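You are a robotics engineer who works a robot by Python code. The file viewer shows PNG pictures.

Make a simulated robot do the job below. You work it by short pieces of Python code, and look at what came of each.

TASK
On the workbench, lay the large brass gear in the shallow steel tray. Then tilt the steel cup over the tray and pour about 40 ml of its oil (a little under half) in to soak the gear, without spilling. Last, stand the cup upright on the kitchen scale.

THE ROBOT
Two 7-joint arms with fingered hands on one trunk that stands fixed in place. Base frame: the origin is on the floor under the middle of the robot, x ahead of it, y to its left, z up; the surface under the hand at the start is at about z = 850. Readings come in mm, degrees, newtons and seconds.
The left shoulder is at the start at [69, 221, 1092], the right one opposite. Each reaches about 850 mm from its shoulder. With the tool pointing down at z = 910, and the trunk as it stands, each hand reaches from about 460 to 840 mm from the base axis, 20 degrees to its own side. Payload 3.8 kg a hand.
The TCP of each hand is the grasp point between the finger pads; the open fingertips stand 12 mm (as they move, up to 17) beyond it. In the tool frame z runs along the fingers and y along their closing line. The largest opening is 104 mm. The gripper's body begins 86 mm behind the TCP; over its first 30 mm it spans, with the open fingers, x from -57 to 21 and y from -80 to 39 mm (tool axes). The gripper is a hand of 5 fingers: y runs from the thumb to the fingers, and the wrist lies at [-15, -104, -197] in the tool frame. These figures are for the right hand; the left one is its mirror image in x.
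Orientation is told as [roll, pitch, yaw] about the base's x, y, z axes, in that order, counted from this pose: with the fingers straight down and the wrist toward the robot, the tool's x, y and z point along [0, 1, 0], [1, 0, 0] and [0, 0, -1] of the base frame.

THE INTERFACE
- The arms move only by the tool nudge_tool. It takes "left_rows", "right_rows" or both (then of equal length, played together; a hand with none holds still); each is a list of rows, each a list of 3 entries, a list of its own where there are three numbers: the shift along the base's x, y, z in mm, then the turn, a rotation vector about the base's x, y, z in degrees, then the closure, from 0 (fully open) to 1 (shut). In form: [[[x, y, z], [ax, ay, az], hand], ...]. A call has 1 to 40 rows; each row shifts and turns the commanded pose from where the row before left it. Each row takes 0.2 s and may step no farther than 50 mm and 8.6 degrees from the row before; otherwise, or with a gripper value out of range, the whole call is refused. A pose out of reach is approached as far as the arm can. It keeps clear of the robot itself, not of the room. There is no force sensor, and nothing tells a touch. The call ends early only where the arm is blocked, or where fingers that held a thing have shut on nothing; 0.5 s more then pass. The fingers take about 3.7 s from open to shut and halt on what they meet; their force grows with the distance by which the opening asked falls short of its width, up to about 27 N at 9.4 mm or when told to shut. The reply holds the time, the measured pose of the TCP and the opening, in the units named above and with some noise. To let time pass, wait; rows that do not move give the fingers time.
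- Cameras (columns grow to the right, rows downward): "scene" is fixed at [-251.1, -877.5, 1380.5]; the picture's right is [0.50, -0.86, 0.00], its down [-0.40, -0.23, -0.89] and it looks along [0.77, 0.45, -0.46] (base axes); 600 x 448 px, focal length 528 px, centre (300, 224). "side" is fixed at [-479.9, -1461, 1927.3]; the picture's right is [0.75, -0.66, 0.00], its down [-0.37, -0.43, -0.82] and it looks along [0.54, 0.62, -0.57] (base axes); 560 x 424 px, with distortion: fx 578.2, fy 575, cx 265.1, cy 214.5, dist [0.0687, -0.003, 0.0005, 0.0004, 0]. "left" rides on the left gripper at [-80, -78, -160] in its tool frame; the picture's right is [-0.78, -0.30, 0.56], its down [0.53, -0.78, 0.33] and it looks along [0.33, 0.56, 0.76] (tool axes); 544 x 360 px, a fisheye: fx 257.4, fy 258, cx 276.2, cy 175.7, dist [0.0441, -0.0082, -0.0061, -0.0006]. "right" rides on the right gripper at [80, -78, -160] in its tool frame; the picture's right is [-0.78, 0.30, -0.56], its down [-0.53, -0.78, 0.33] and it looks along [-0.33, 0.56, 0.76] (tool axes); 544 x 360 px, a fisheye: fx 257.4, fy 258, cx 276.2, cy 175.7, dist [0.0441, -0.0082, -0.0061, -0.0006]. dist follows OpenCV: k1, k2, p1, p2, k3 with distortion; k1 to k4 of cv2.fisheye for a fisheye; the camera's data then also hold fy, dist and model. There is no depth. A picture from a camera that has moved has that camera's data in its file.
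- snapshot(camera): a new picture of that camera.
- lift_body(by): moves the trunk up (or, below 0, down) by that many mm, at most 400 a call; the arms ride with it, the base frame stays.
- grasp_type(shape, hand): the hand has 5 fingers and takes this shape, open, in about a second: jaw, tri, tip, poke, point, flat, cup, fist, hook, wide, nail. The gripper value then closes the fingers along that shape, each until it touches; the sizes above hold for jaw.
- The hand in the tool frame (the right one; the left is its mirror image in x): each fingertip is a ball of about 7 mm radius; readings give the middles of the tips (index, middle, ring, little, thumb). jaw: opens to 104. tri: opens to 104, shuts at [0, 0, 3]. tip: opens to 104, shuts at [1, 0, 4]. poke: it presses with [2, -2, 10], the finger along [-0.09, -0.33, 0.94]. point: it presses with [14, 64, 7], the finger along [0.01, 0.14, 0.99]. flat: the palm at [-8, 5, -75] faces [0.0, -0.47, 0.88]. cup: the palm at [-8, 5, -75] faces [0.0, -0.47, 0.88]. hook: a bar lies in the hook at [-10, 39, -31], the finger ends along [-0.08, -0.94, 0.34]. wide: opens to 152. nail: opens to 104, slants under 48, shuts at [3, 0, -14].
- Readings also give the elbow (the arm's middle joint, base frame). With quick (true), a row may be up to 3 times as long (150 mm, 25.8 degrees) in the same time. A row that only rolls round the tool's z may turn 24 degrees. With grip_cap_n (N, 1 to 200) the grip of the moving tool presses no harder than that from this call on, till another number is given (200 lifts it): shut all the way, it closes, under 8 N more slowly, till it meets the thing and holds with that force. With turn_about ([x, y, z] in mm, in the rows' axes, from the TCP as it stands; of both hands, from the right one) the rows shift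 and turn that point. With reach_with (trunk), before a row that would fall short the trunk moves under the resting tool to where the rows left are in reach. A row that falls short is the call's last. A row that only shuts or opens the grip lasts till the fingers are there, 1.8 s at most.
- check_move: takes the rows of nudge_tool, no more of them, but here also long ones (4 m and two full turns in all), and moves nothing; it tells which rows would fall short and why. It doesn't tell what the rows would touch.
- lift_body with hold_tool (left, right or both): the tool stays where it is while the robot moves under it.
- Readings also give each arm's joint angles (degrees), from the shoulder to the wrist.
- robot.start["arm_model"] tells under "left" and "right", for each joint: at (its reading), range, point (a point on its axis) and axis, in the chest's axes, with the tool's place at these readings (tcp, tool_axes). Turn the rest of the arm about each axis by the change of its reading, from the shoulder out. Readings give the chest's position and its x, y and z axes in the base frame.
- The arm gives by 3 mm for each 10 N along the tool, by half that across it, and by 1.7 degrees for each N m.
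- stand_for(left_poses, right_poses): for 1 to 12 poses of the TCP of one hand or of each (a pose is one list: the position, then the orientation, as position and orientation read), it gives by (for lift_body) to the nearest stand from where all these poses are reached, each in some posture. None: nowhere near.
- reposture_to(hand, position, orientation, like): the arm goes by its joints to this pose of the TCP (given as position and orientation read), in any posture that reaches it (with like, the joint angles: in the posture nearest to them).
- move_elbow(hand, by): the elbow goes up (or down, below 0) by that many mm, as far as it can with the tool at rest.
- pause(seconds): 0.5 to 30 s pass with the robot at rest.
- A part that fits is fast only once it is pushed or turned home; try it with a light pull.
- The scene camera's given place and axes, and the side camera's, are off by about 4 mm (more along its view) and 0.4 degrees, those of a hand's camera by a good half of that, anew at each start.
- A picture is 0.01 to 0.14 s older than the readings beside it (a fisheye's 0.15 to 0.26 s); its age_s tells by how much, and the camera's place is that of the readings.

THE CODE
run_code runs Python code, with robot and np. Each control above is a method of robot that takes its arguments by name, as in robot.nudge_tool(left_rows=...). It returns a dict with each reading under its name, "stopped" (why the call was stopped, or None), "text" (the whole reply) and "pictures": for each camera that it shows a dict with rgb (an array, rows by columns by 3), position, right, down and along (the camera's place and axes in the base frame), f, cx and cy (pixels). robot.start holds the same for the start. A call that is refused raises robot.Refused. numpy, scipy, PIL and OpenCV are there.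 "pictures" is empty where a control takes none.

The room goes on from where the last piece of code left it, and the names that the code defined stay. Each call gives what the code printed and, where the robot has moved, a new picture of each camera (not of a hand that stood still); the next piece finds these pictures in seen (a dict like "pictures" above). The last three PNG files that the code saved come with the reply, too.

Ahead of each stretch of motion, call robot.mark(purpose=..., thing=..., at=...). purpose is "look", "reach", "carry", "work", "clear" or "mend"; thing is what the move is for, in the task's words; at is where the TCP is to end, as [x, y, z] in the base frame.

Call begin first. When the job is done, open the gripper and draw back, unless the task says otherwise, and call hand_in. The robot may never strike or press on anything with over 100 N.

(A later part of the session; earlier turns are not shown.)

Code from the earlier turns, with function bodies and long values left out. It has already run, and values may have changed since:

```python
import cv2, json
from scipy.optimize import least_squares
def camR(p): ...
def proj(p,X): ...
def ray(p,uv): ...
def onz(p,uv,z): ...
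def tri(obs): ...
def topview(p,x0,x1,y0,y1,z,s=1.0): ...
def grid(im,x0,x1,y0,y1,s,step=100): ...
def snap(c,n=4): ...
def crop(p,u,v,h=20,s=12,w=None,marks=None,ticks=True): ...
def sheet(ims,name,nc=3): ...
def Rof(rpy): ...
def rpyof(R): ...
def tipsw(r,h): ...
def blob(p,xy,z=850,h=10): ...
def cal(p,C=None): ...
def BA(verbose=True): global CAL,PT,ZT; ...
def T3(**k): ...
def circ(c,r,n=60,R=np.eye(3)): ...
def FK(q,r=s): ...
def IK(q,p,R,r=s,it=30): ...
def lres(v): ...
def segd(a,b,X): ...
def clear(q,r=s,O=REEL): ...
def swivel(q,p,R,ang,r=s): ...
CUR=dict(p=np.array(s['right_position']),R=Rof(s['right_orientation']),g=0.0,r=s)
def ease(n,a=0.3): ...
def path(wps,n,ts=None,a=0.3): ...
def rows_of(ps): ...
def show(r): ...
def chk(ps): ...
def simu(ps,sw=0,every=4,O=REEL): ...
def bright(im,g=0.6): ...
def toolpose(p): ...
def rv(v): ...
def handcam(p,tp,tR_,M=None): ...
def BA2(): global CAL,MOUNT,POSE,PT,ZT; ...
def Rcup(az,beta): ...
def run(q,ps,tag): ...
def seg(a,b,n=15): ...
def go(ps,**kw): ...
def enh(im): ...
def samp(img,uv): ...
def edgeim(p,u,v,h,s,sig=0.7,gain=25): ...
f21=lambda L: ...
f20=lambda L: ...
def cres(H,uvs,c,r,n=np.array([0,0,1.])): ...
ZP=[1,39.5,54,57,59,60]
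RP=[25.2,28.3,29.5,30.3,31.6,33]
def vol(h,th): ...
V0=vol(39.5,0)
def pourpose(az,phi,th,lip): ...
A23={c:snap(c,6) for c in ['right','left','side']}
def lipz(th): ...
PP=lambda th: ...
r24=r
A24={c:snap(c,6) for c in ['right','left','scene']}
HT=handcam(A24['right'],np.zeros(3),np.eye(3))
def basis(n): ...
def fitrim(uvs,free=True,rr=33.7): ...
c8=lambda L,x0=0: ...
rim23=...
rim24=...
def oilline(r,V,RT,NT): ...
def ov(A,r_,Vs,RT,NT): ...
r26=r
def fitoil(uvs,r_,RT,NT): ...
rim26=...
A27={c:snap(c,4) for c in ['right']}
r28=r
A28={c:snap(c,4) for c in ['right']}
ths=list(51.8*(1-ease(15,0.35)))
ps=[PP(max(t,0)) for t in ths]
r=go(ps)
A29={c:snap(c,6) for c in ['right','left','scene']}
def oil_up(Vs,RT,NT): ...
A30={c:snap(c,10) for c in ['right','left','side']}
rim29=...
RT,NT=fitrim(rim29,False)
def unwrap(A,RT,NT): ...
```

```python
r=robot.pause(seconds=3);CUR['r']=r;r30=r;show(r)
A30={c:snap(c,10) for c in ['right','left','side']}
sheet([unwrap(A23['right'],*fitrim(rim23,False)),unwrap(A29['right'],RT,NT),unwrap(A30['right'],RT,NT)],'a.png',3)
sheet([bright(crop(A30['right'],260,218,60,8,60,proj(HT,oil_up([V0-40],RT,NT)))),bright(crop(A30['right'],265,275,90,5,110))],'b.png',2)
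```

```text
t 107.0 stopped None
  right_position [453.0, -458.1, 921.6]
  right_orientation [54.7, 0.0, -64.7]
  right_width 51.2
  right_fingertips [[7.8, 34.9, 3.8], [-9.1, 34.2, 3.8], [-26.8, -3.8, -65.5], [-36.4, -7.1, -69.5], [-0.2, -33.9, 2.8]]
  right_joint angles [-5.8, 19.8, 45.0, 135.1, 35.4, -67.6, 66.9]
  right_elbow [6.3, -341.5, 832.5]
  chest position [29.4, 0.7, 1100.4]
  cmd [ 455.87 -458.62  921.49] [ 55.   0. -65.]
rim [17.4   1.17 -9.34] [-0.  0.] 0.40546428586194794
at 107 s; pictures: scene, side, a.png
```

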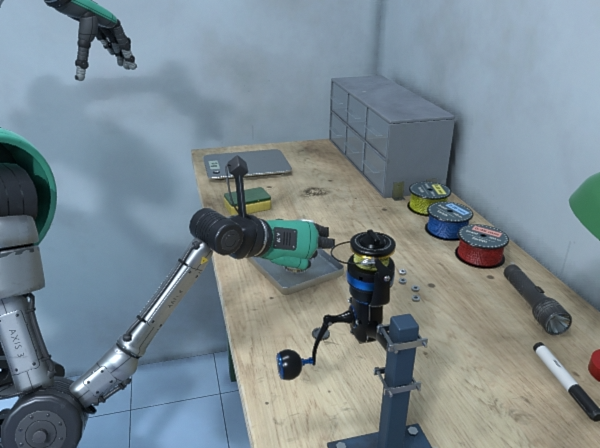

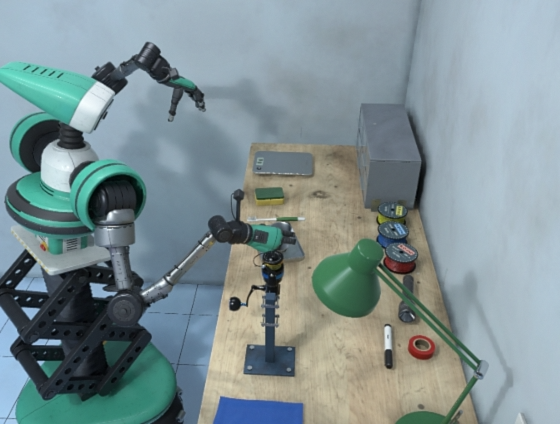

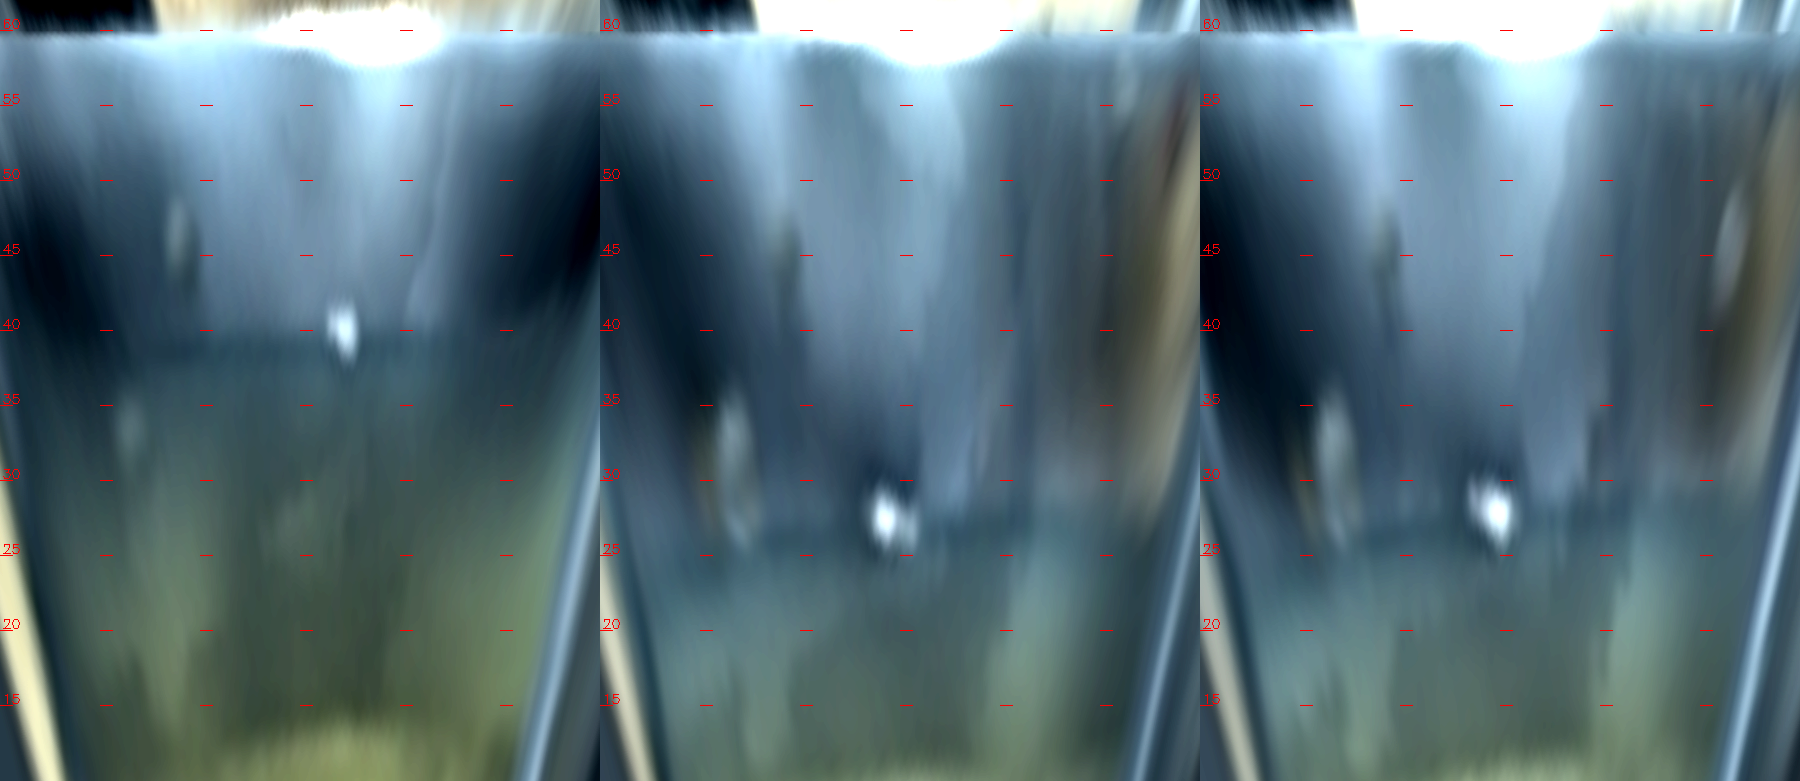

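View /workdir/runs/start0/b.png

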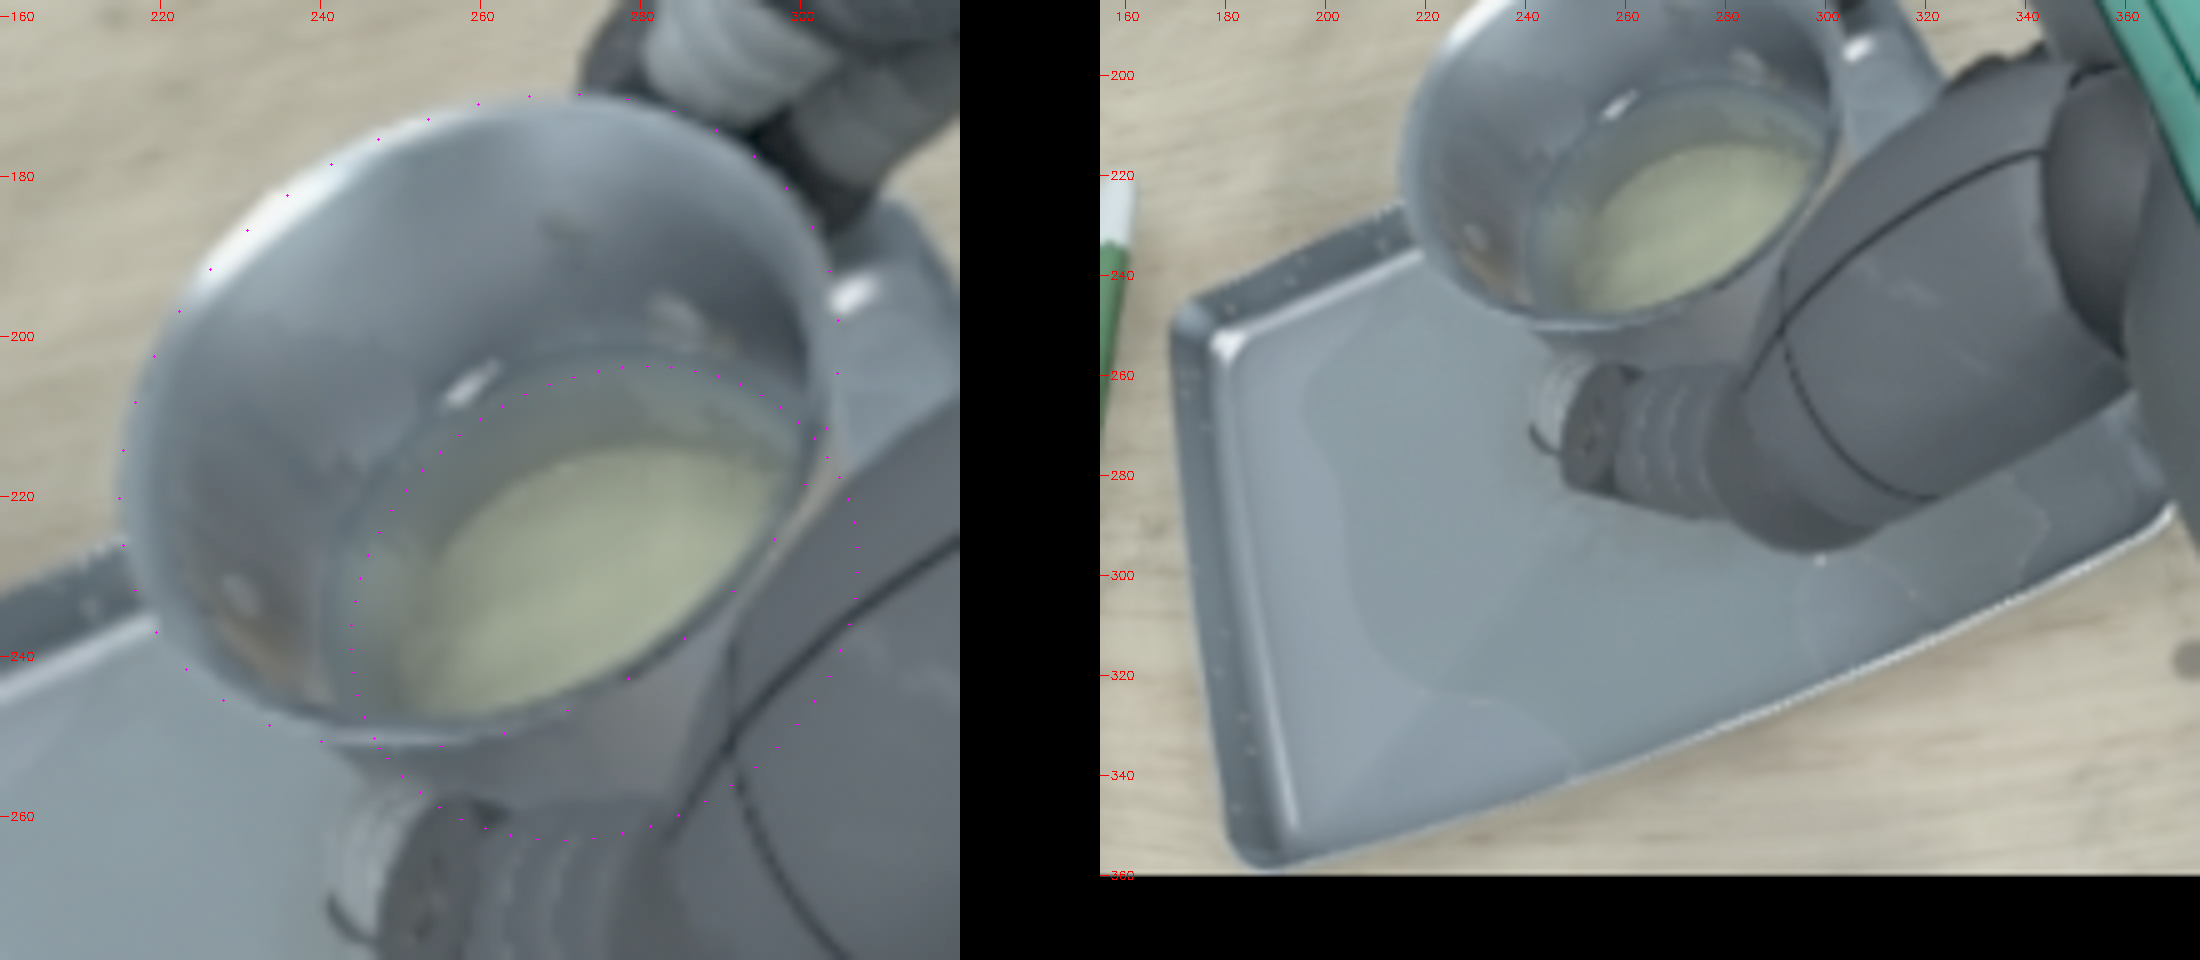

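```python
rim30=c8([(116,490),(136,385),(178,295),(260,203),(368,136),(468,105),(580,95),(678,111),(755,150),(812,243),(828,345),(800,490),(702,617),(558,706),(398,746),(280,726),(180,660),(131,577)])
fitrim(rim30);RT,NT=fitrim(rim30,False);RT23,_=fitrim(rim23,False)
oil30=c8([(325,600),(332,535),(365,475),(410,428),(470,385),(545,354),(625,343),(700,352),(770,385),(328,660),(340,705)])
oil23=c8([(268,600),(275,515),(310,430),(360,362),(430,312),(510,277),(600,263),(690,276),(760,313),(280,655)])
fl30=c8([(402,665),(412,605),(440,550),(490,497),(560,460),(640,445),(720,450),(780,472)])
fl23=c8([(400,665),(408,605),(430,545),(480,485),(545,445),(620,425)])
def floorfit(uvs,RT,L,n):
    P=[];D=[]
    for uv in uvs:
        d=ray(HT,uv);c=RT+NT*(L-60);X=HT['position']+d*((c-HT['position'])@NT)/(d@NT)
        t=(d-(d@NT)*NT)/n;d2=t-NT*np.sqrt(1-t@t);Y=X+d2*(L-1)/(-d2@NT);P.append(np.linalg.norm(Y-(RT-59*NT)))
    return np.round(P,1)
for nm,o_,fl,R_ in(('before',oil23,fl23,RT23),('after',oil30,fl30,RT)):
    o=least_squares(lambda v:cres(HT,o_,R_+NT*(v[0]-60),v[1],NT),[30,27]);print(nm,'z,r',o.x,o.fun.std())
    for n in(1.33,1.4,1.47):
        for L in ((38,40) if nm=='before' else (21,23,25,27)): print('  n',n,'L',L,floorfit(fl,R_,L,n))
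```

```text
rim [16.89  1.82 -7.6 ] [-0.82  0.51] 0.35672860123932637
rim [17.28  1.41 -8.42] [-0.  0.] 0.4059436233261088
rim [17.4   1.17 -9.34] [-0.  0.] 0.40546428586194794
before z,r [39.56 28.26] 0.2367716842114836
  n 1.33 L 38 [25.5 25.8 26.6 26.8 26.3 25.6]
  n 1.33 L 40 [25.2 25.4 26.1 26.3 25.8 25.2]
  n 1.4 L 38 [24.8 24.9 25.5 25.6 25.1 24.6]
  n 1.4 L 40 [24.5 24.5 25.  25.  24.6 24. ]
  n 1.47 L 38 [24.2 24.1 24.6 24.5 24.1 23.6]
  n 1.47 L 40 [23.9 23.7 24.  23.9 23.4 23.1]
after z,r [28.01 27.02] 0.6328862210163883
  n 1.33 L 21 [27.6 28.5 28.9 28.8 27.7 26.4 25.8 25.7]
  n 1.33 L 23 [27.2 28.  28.4 28.3 27.2 25.9 25.5 25.5]
  n 1.33 L 25 [26.9 27.6 27.9 27.7 26.7 25.5 25.1 25.3]
  n 1.33 L 27 [26.6 27.2 27.4 27.2 26.2 25.  24.8 25.1]
  n 1.4 L 21 [27.1 27.9 28.3 28.1 27.1 25.8 25.4 25.4]
  n 1.4 L 23 [26.8 27.5 27.7 27.5 26.5 25.3 25.  25.2]
  n 1.4 L 25 [26.4 27.  27.2 27.  26.  24.8 24.7 25. ]
  n 1.4 L 27 [26.1 26.6 26.7 26.4 25.4 24.3 24.3 24.7]
  n 1.47 L 21 [26.8 27.5 27.7 27.6 26.5 25.3 25.  25.2]
  n 1.47 L 23 [26.4 27.  27.1 26.9 25.9 24.8 24.6 24.9]
  n 1.47 L 25 [26.  26.5 26.6 26.3 25.3 24.2 24.2 24.7]
  n 1.47 L 27 [25.6 26.  26.  25.7 24.7 23.7 23.8 24.5]
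at 107 s; pictures: none, as the robot has not moved
```

```python
from scipy.optimize import brentq
def unwrap2(A,r_,RT,NT,Ps):
    im=unwrap(A,RT,NT);B=basis(NT);v=RT-HT['position'];a0=np.arctan2(v@B[:,1],v@B[:,0])
    for Pv in Ps:
        for X in oilline(r_,V0-Pv,RT,NT)[1]:
            w=(X-RT)@B;a=(np.degrees(np.arctan2(w[1],w[0])-a0)+180)%360-180
            cv2.circle(im,(int((a+100)*3),int((2-w[2])*15)),1,(255,0,255),-1)
    return im
RT26,_=fitrim(rim26,False);RT24,_=fitrim(rim24,False)
sheet([unwrap2(A24['right'],r24,RT24,NT,[0]),unwrap2(A27['right'],r26,RT26,NT,[10,20,30]),unwrap2(A28['right'],r28,RT26,NT,[20,30,40])],'a.png',3)
CL=cal(A30['left']);CS=cal(A30['side']);Rw=Rof(r30['right_orientation']);W=lambda X:X@Rw.T+r30['right_position']
X=W(oil_up([V0-30,V0-40],RT,NT));u1=proj(CL,W(RT))[0];u2=proj(CS,W(RT))[0]
sheet([enh(crop(CL,u1[0],u1[1],20,16,20,proj(CL,X))),enh(crop(CS,u2[0],u2[1],20,16,20,proj(CS,X)))],'b.png',2)
```

```text
rim [17.54  1.14 -8.65] [-0. -0.] 0.3413501254477977
rim [ 17.72   0.03 -10.76] [-0.  0.] 0.31761810181103334
at 107 s; pictures: a.png, b.png
```

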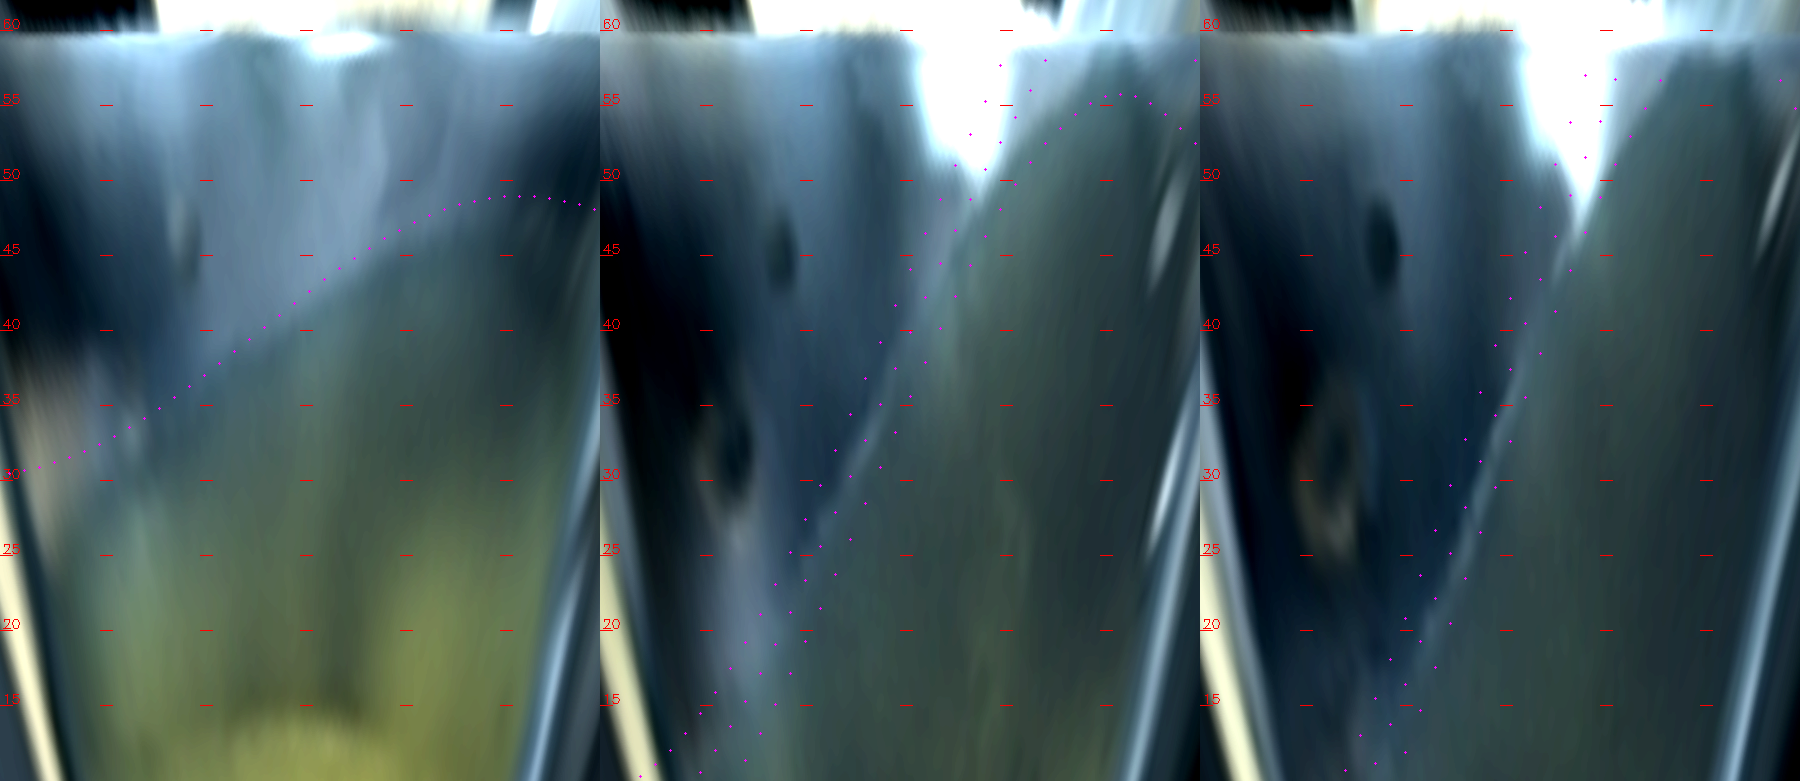

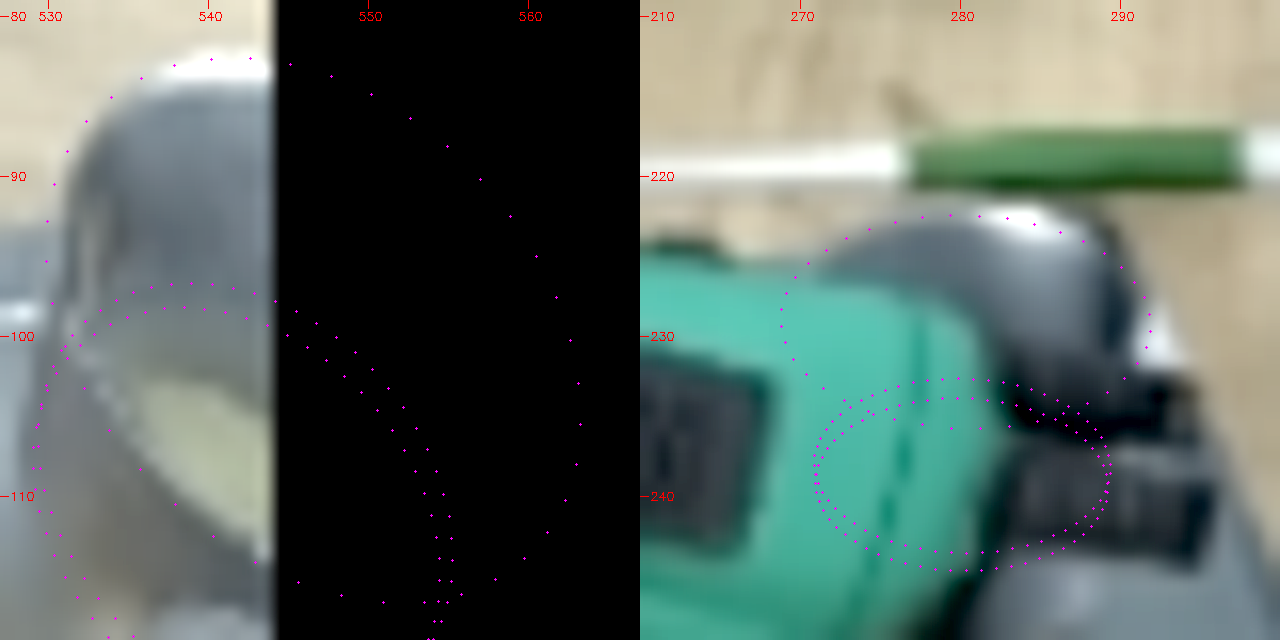

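```python
robot.mark(purpose='work',thing='steel cup',at=[float(x) for x in PP(55.2)[0].round()])
ths=list(46*ease(11,0.4)[:-2])+[46.5,48.5,50.2,51.6,52.8,53.8,54.6,55.2]
print(np.round(ths,1))
ps=[PP(t) for t in ths]
t=robot.check_move(right_rows=rows_of(ps))['text'];print(t[:40]);assert t.startswith('every row')
r=go(ps)
if not r['stopped']:
    r=robot.pause(seconds=5.5);CUR['r']=r;r31=r
    A31={'right':snap('right',3)}
    r=go([PP(max(t,0)) for t in 55.2*(1-ease(15,0.35))]);r32=r
    A32={c:snap(c,8) for c in ['right','left']}
    sheet([unwrap2(A31['right'],r31,RT26,NT,[30,40,50]),unwrap(A30['right'],RT,NT),unwrap(A32['right'],RT,NT)],'a.png',3)
    sheet([bright(crop(A32['right'],260,218,60,8,60,proj(HT,oil_up([V0-40],RT,NT)))),bright(crop(A31['right'],190,255,90,5,125))],'b.png',2)
```

```text
[ 1.   4.   8.6 14.2 20.1 25.9 31.8 37.4 42.  46.5 48.5 50.2 51.6 52.8 53.8 54.6 55.2]
every row is in reach
right fingertips a
t 110.9 stopped None
  right_position [453.6, -460.2, 916.4]
  right_orientation [4.4, -25.7, -52.7]
  right_width 51.2
  right_fingertips [[7.8, 34.9, 3.8], [-8.7, 33.2, 4.1], [-26.8, -3.8, -65.5], [-36.4, -7.1, -69.5], [-0.2, -33.9, 2.8]]
  right_joint angles [-4.3, 49.4, 20.6, 137.7, 1.8, -91.1, 64.0]
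  right_elbow [45.3, -450.8, 909.5]
  chest position [30.8, -1.0, 1099.8]
  cmd [ 455.05 -459.89  916.11] [  4.34 -25.79 -52.63]
  + right joints allow a turn about the tool's z of [30.0, -260.0]
t 119.6 stopped None
  right_position [454.9, -458.2, 921.0]
  right_orientation [54.8, 0.0, -64.9]
  right_width 51.3
  right_fingertips [[7.8, 34.9, 3.8], [-9.5, 33.1, 4.4], [-26.8, -3.8, -65.5], [-36.4, -7.1, -69.5], [-0.1, -33.9, 2.9]]
  right_joint angles [-6.2, 20.0, 44.9, 135.1, 35.4, -67.2, 67.3]
  right_elbow [6.0, -343.0, 830.6]
  chest position [30.6, -1.0, 1100.2]
  cmd [ 455.87 -458.62  921.49] [ 55.   0. -65.]
  + right joints allow a turn about the tool's z of [100.0, -40.0]
at 120 s; pictures: scene, side, a.png
```

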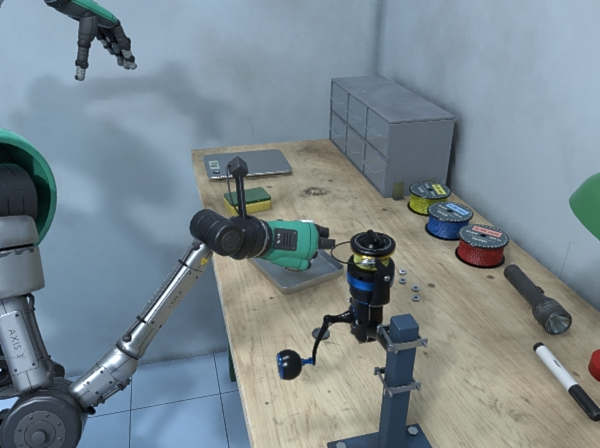

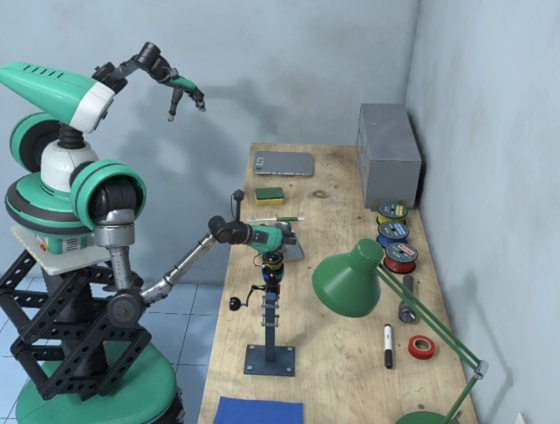

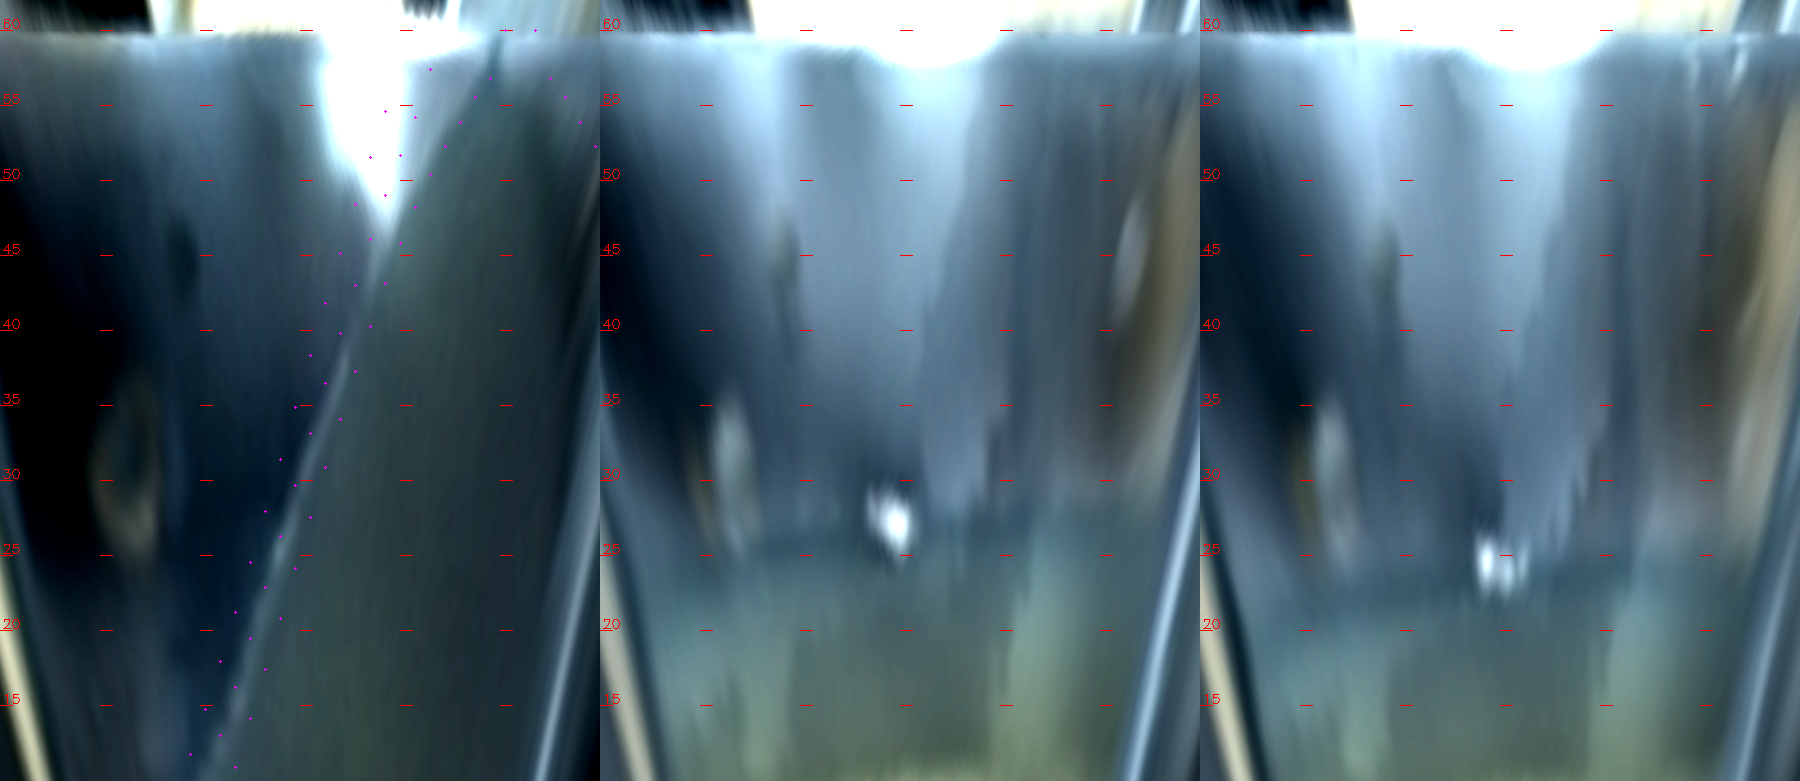

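View /workdir/runs/start0/b.png

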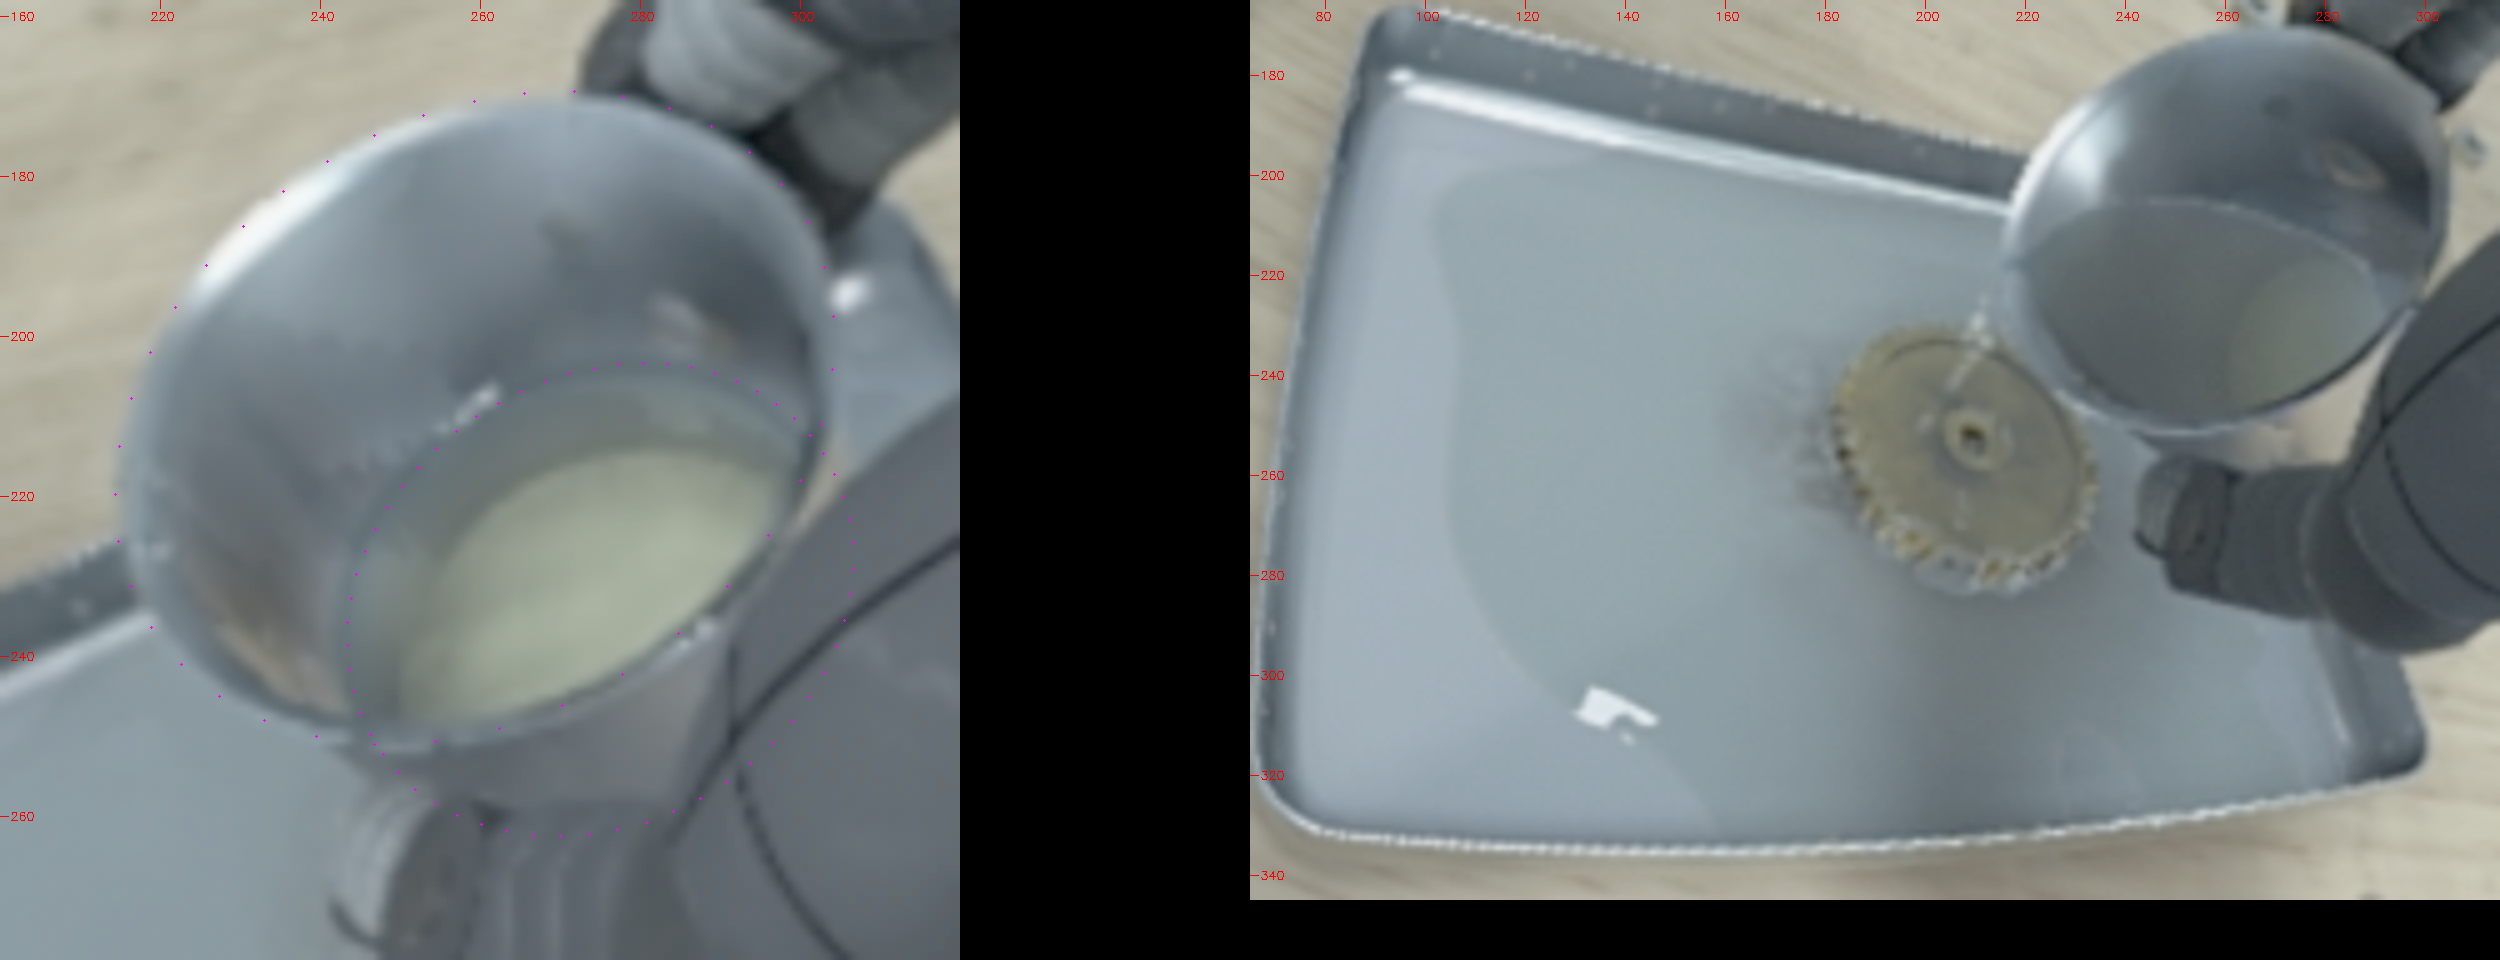

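```python
B={c:cal(snap(c,5)) for c in['scene','side','left']}
ims=[]
for z in(864,869):
    for c in B: ims.append(grid(topview(B[c],670,980,-230,80,z,2),670,980,-230,80,2,50))
sheet(ims,'a.png',3)
sheet([enh(crop(B['scene'],250,165,25,10,50)),enh(crop(B['side'],284,165,20,12,40))],'b.png',1)
print(PT['scalebtn'])
```

```text
[722.33 -51.14 870.86]
at 120 s; pictures: a.png, b.png
```

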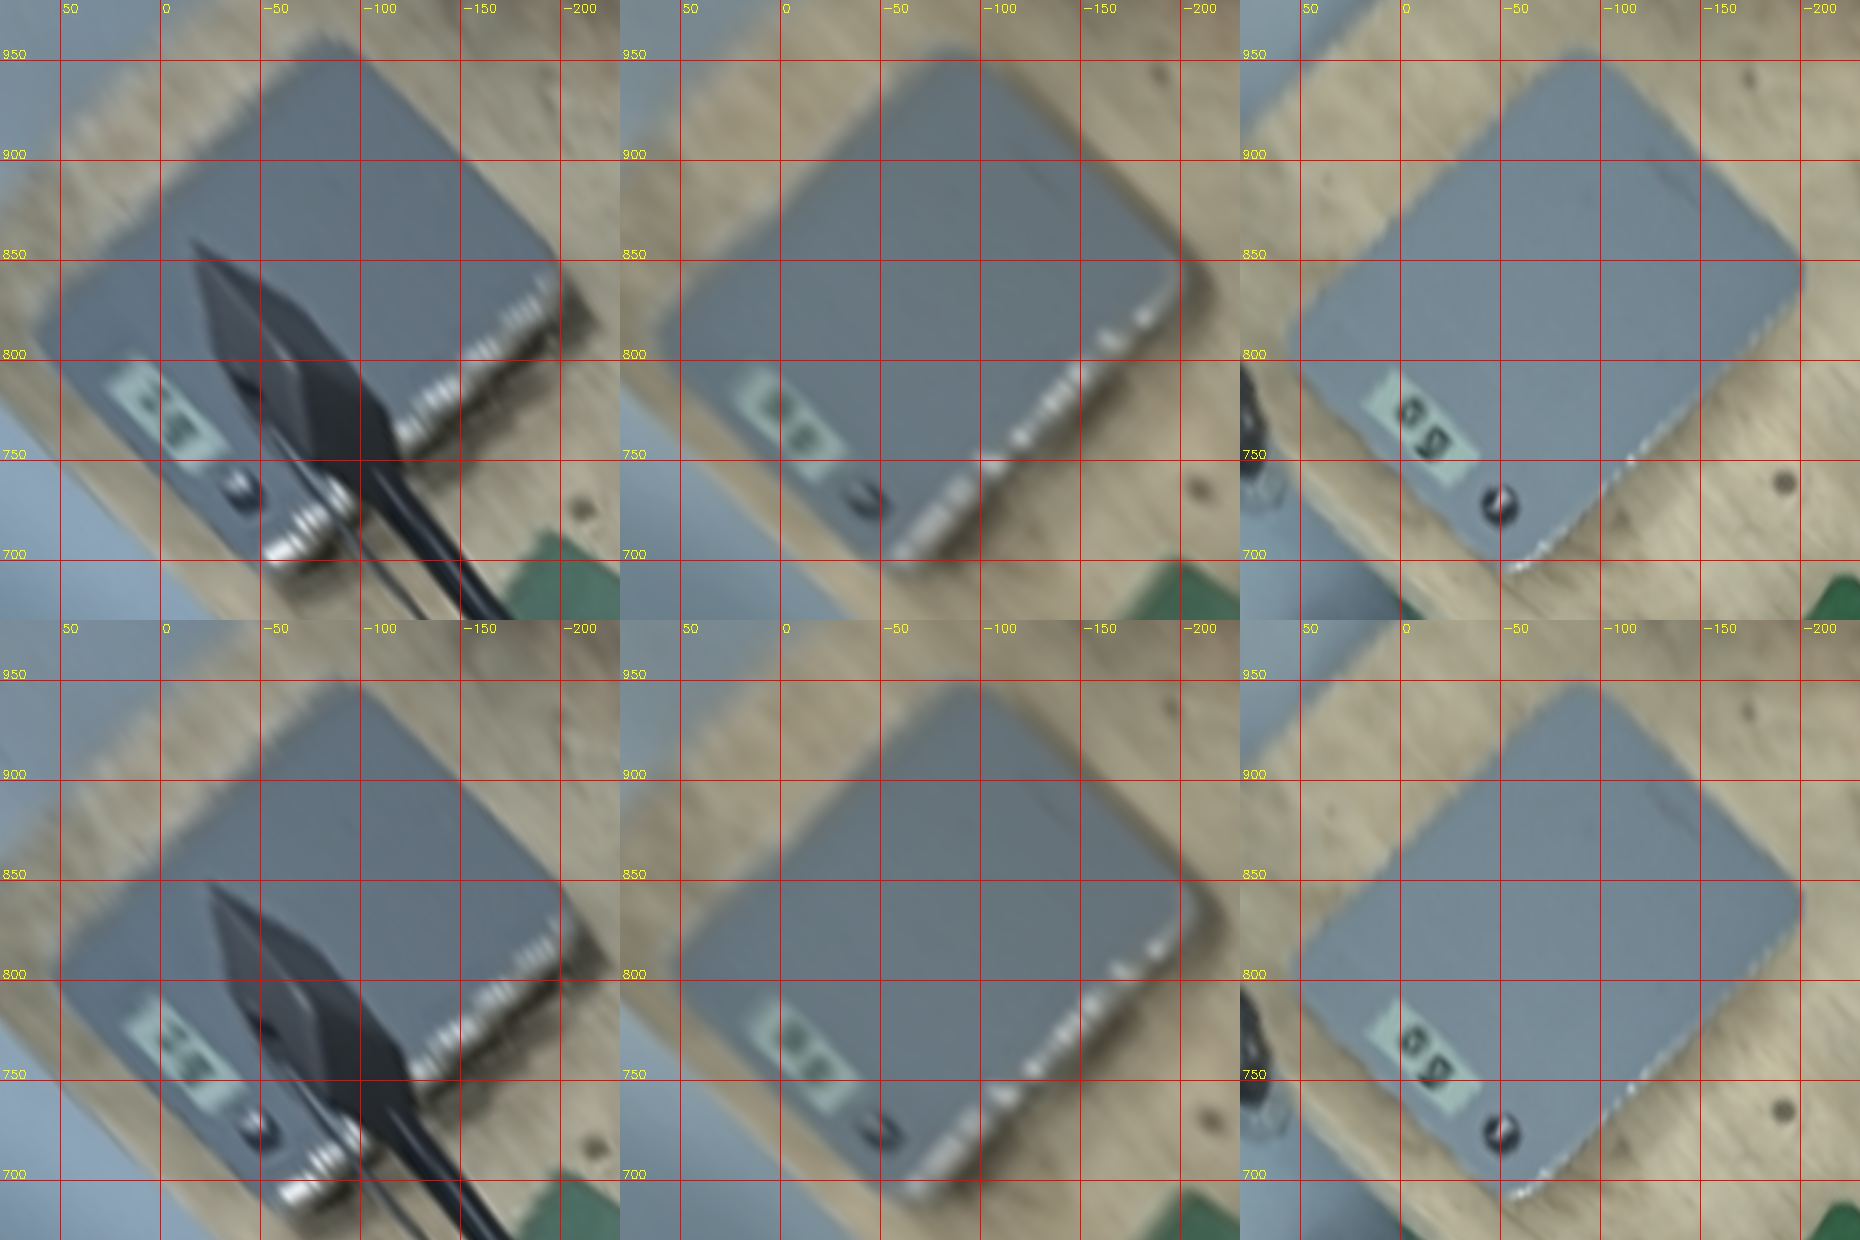

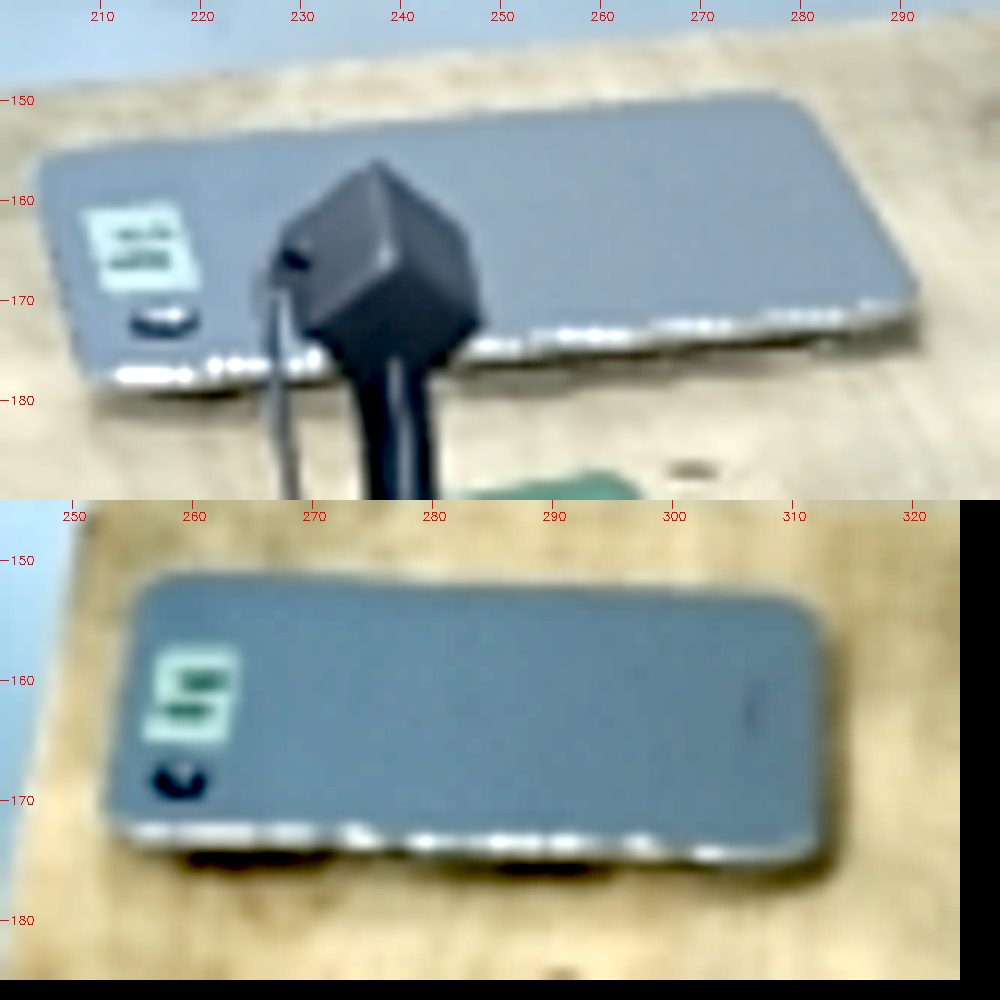

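```python
RS=Rcup(38,35);SP=np.array([826,-82,867.5+60])-RS@RT;print(SP)
robot.mark(purpose='carry',thing='steel cup',at=[float(x) for x in SP.round()])
p=CUR['p'];mid=lambda f,z:np.r_[(p*(1-f)+SP*f)[:2],z]
ps=path([(mid(0.2,948),Rcup(27.5,35),1.0),(mid(0.8,948),Rcup(35.5,35),1.0),(SP+[0,0,6],RS,1.0)],28,a=0.4)
t=robot.check_move(right_rows=rows_of(ps+[(SP-[0,0,4],RS,1.0)]))['text'];print(t[:200]);assert t.startswith('every row')
run(np.array(CUR['r']['right_joint angles']),ps,'carry')
r=go(ps);r33=r
A33={c:snap(c,3) for c in ['right','left','scene','side']}
sheet([crop(A33['left'],310,110,50,7,50),crop(A33['scene'],248,150,35,10,50)],'a.png',2)
```

```text
[822.75 -82.75 908.51]
every row is in reach
right fingertips at the last pose, as now bent (base frame): [[849.0, -105.0, 909.0], [840.0, -110.0, 895.0], [765.0, -121.0, 921.0], [755.0, -126.0, 915.0], [802.0, -54.0, 903.0
carry [-75.  51.  -0. 155.  44.  59.] [ 65.  -1. -22.  58. -10. -51.  97.] [ 320. -206.  939.] [ 624. -105. 1015.]
t 126.9 stopped None
  right_position [820.2, -81.8, 915.1]
  right_orientation [55.1, -0.2, -52.2]
  right_width 50.9
  right_fingertips [[8.6, 35.1, 5.0], [-8.0, 33.8, 5.2], [-26.8, -3.8, -65.5], [-36.4, -7.1, -69.5], [-0.8, -34.4, 3.5]]
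  right_joint angles [68.3, 6.0, -35.1, 58.8, -2.9, -52.6, 106.6]
  right_elbow [327.4, -233.8, 949.6]
  chest position [30.8, -0.8, 1100.1]
  cmd [822.75 -82.75 914.51] [ 55.   0. -52.]
  + right joints allow a turn about the tool's z of [50.0, -100.0]
at 127 s; pictures: scene, right, side, a.png
```

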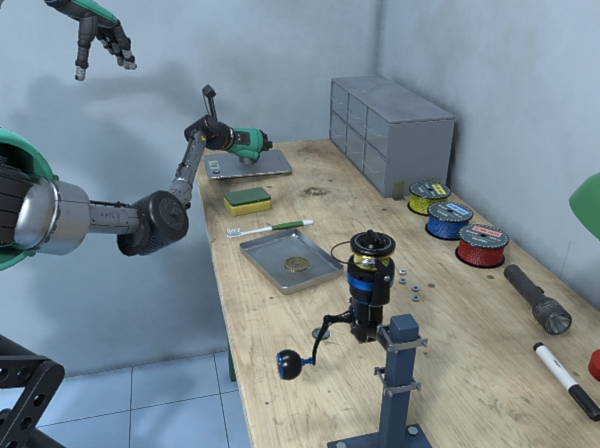

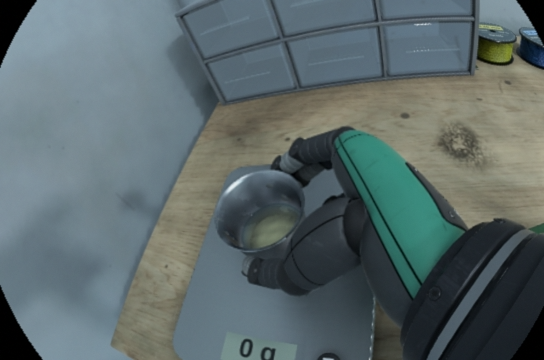

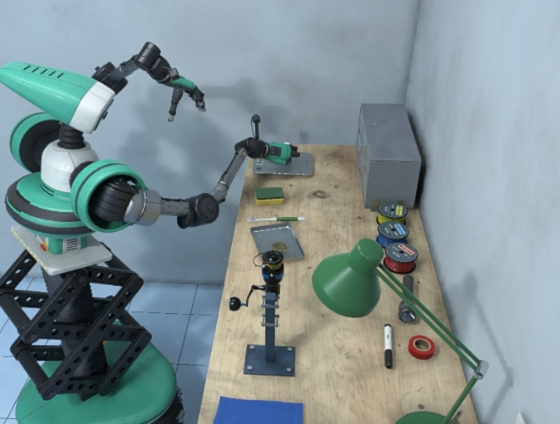

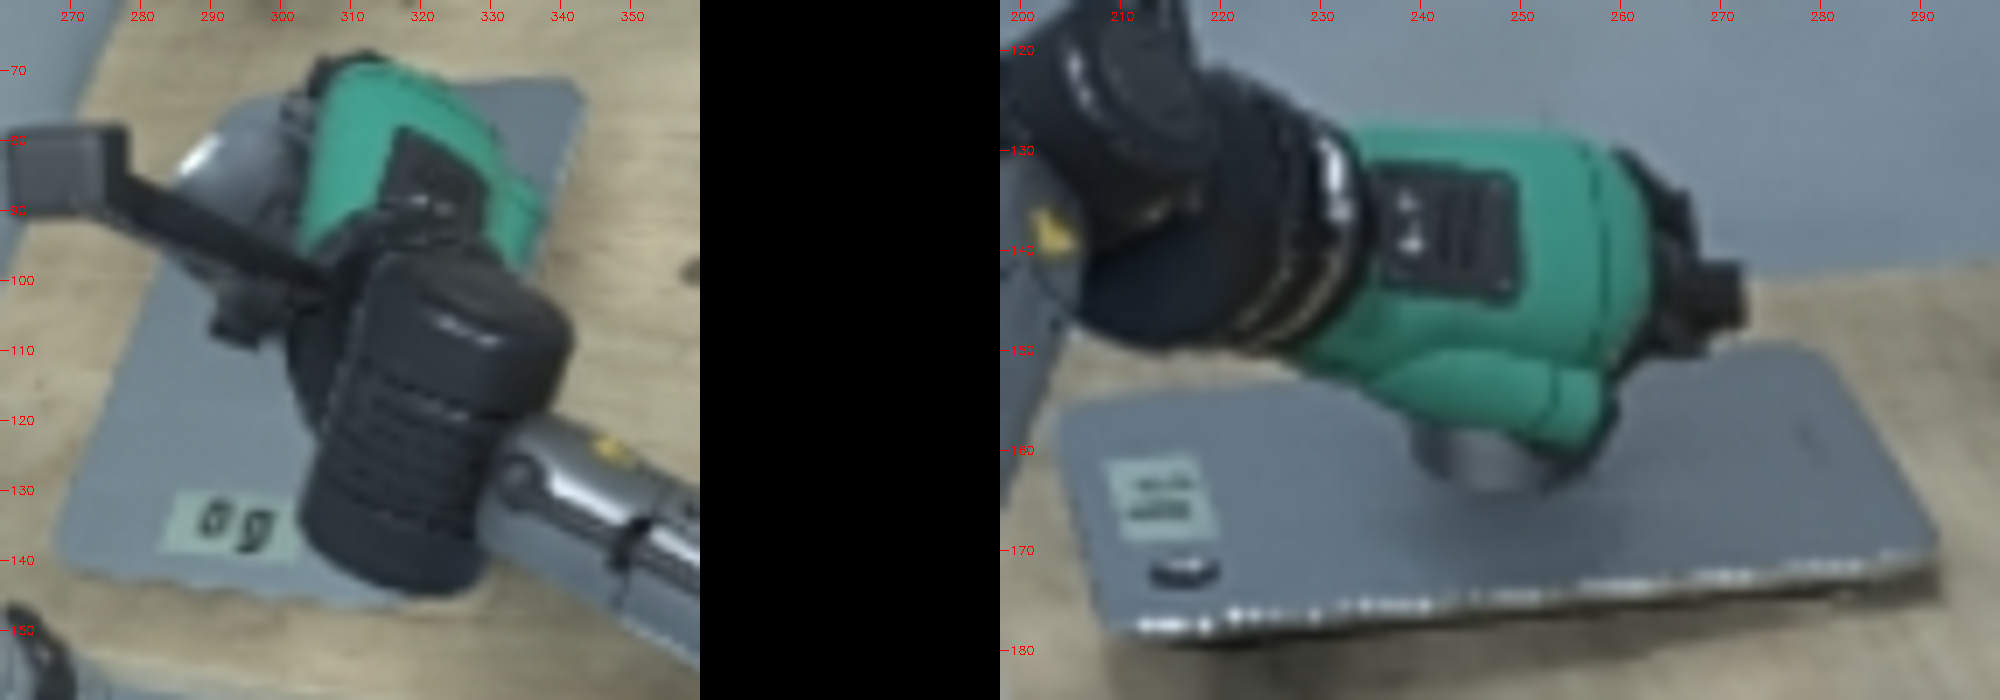

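```python
H=handcam(A33['right'],np.array(r33['right_position']),Rof(r33['right_orientation']))
print(tri([(H,(226,331.5)),(cal(A33['scene']),(217.8,160.3)),(cal(A33['left']),(285.3,130))]))
p=CUR['p'].copy()
r=go([(p-[0,0,z],RS,1.0) for z in(1.5,3.8,5.8,7,7.6)])
q=snap('right',2);sheet([crop(q,262,330,30,8,60),crop(snap('left',2),300,130,20,12,30)],'a.png',2)
```

```text
(array([791.09,   1.11, 869.73]), [array([ 0.5, -2. ]), array([-0.7,  0. ]), array([ 0.1, -0. ])])
t 128.2 stopped None
  right_position [820.7, -82.6, 907.8]
  right_orientation [55.1, -0.3, -52.2]
  right_width 50.9
  right_fingertips [[7.2, 34.8, 3.9], [-9.1, 32.7, 4.3], [-26.8, -3.8, -65.5], [-36.4, -7.1, -69.5], [0.2, -34.6, 3.3]]
  right_joint angles [68.0, 5.9, -35.1, 58.1, -3.4, -51.6, 106.9]
  right_elbow [327.7, -236.6, 947.4]
  chest position [30.6, -0.8, 1100.1]
  cmd [822.75 -82.75 906.91] [ 55.   0. -52.]
  + right joints allow a turn about the tool's z of [50.0, -100.0]
at 128 s; pictures: scene, right, side, a.png
```

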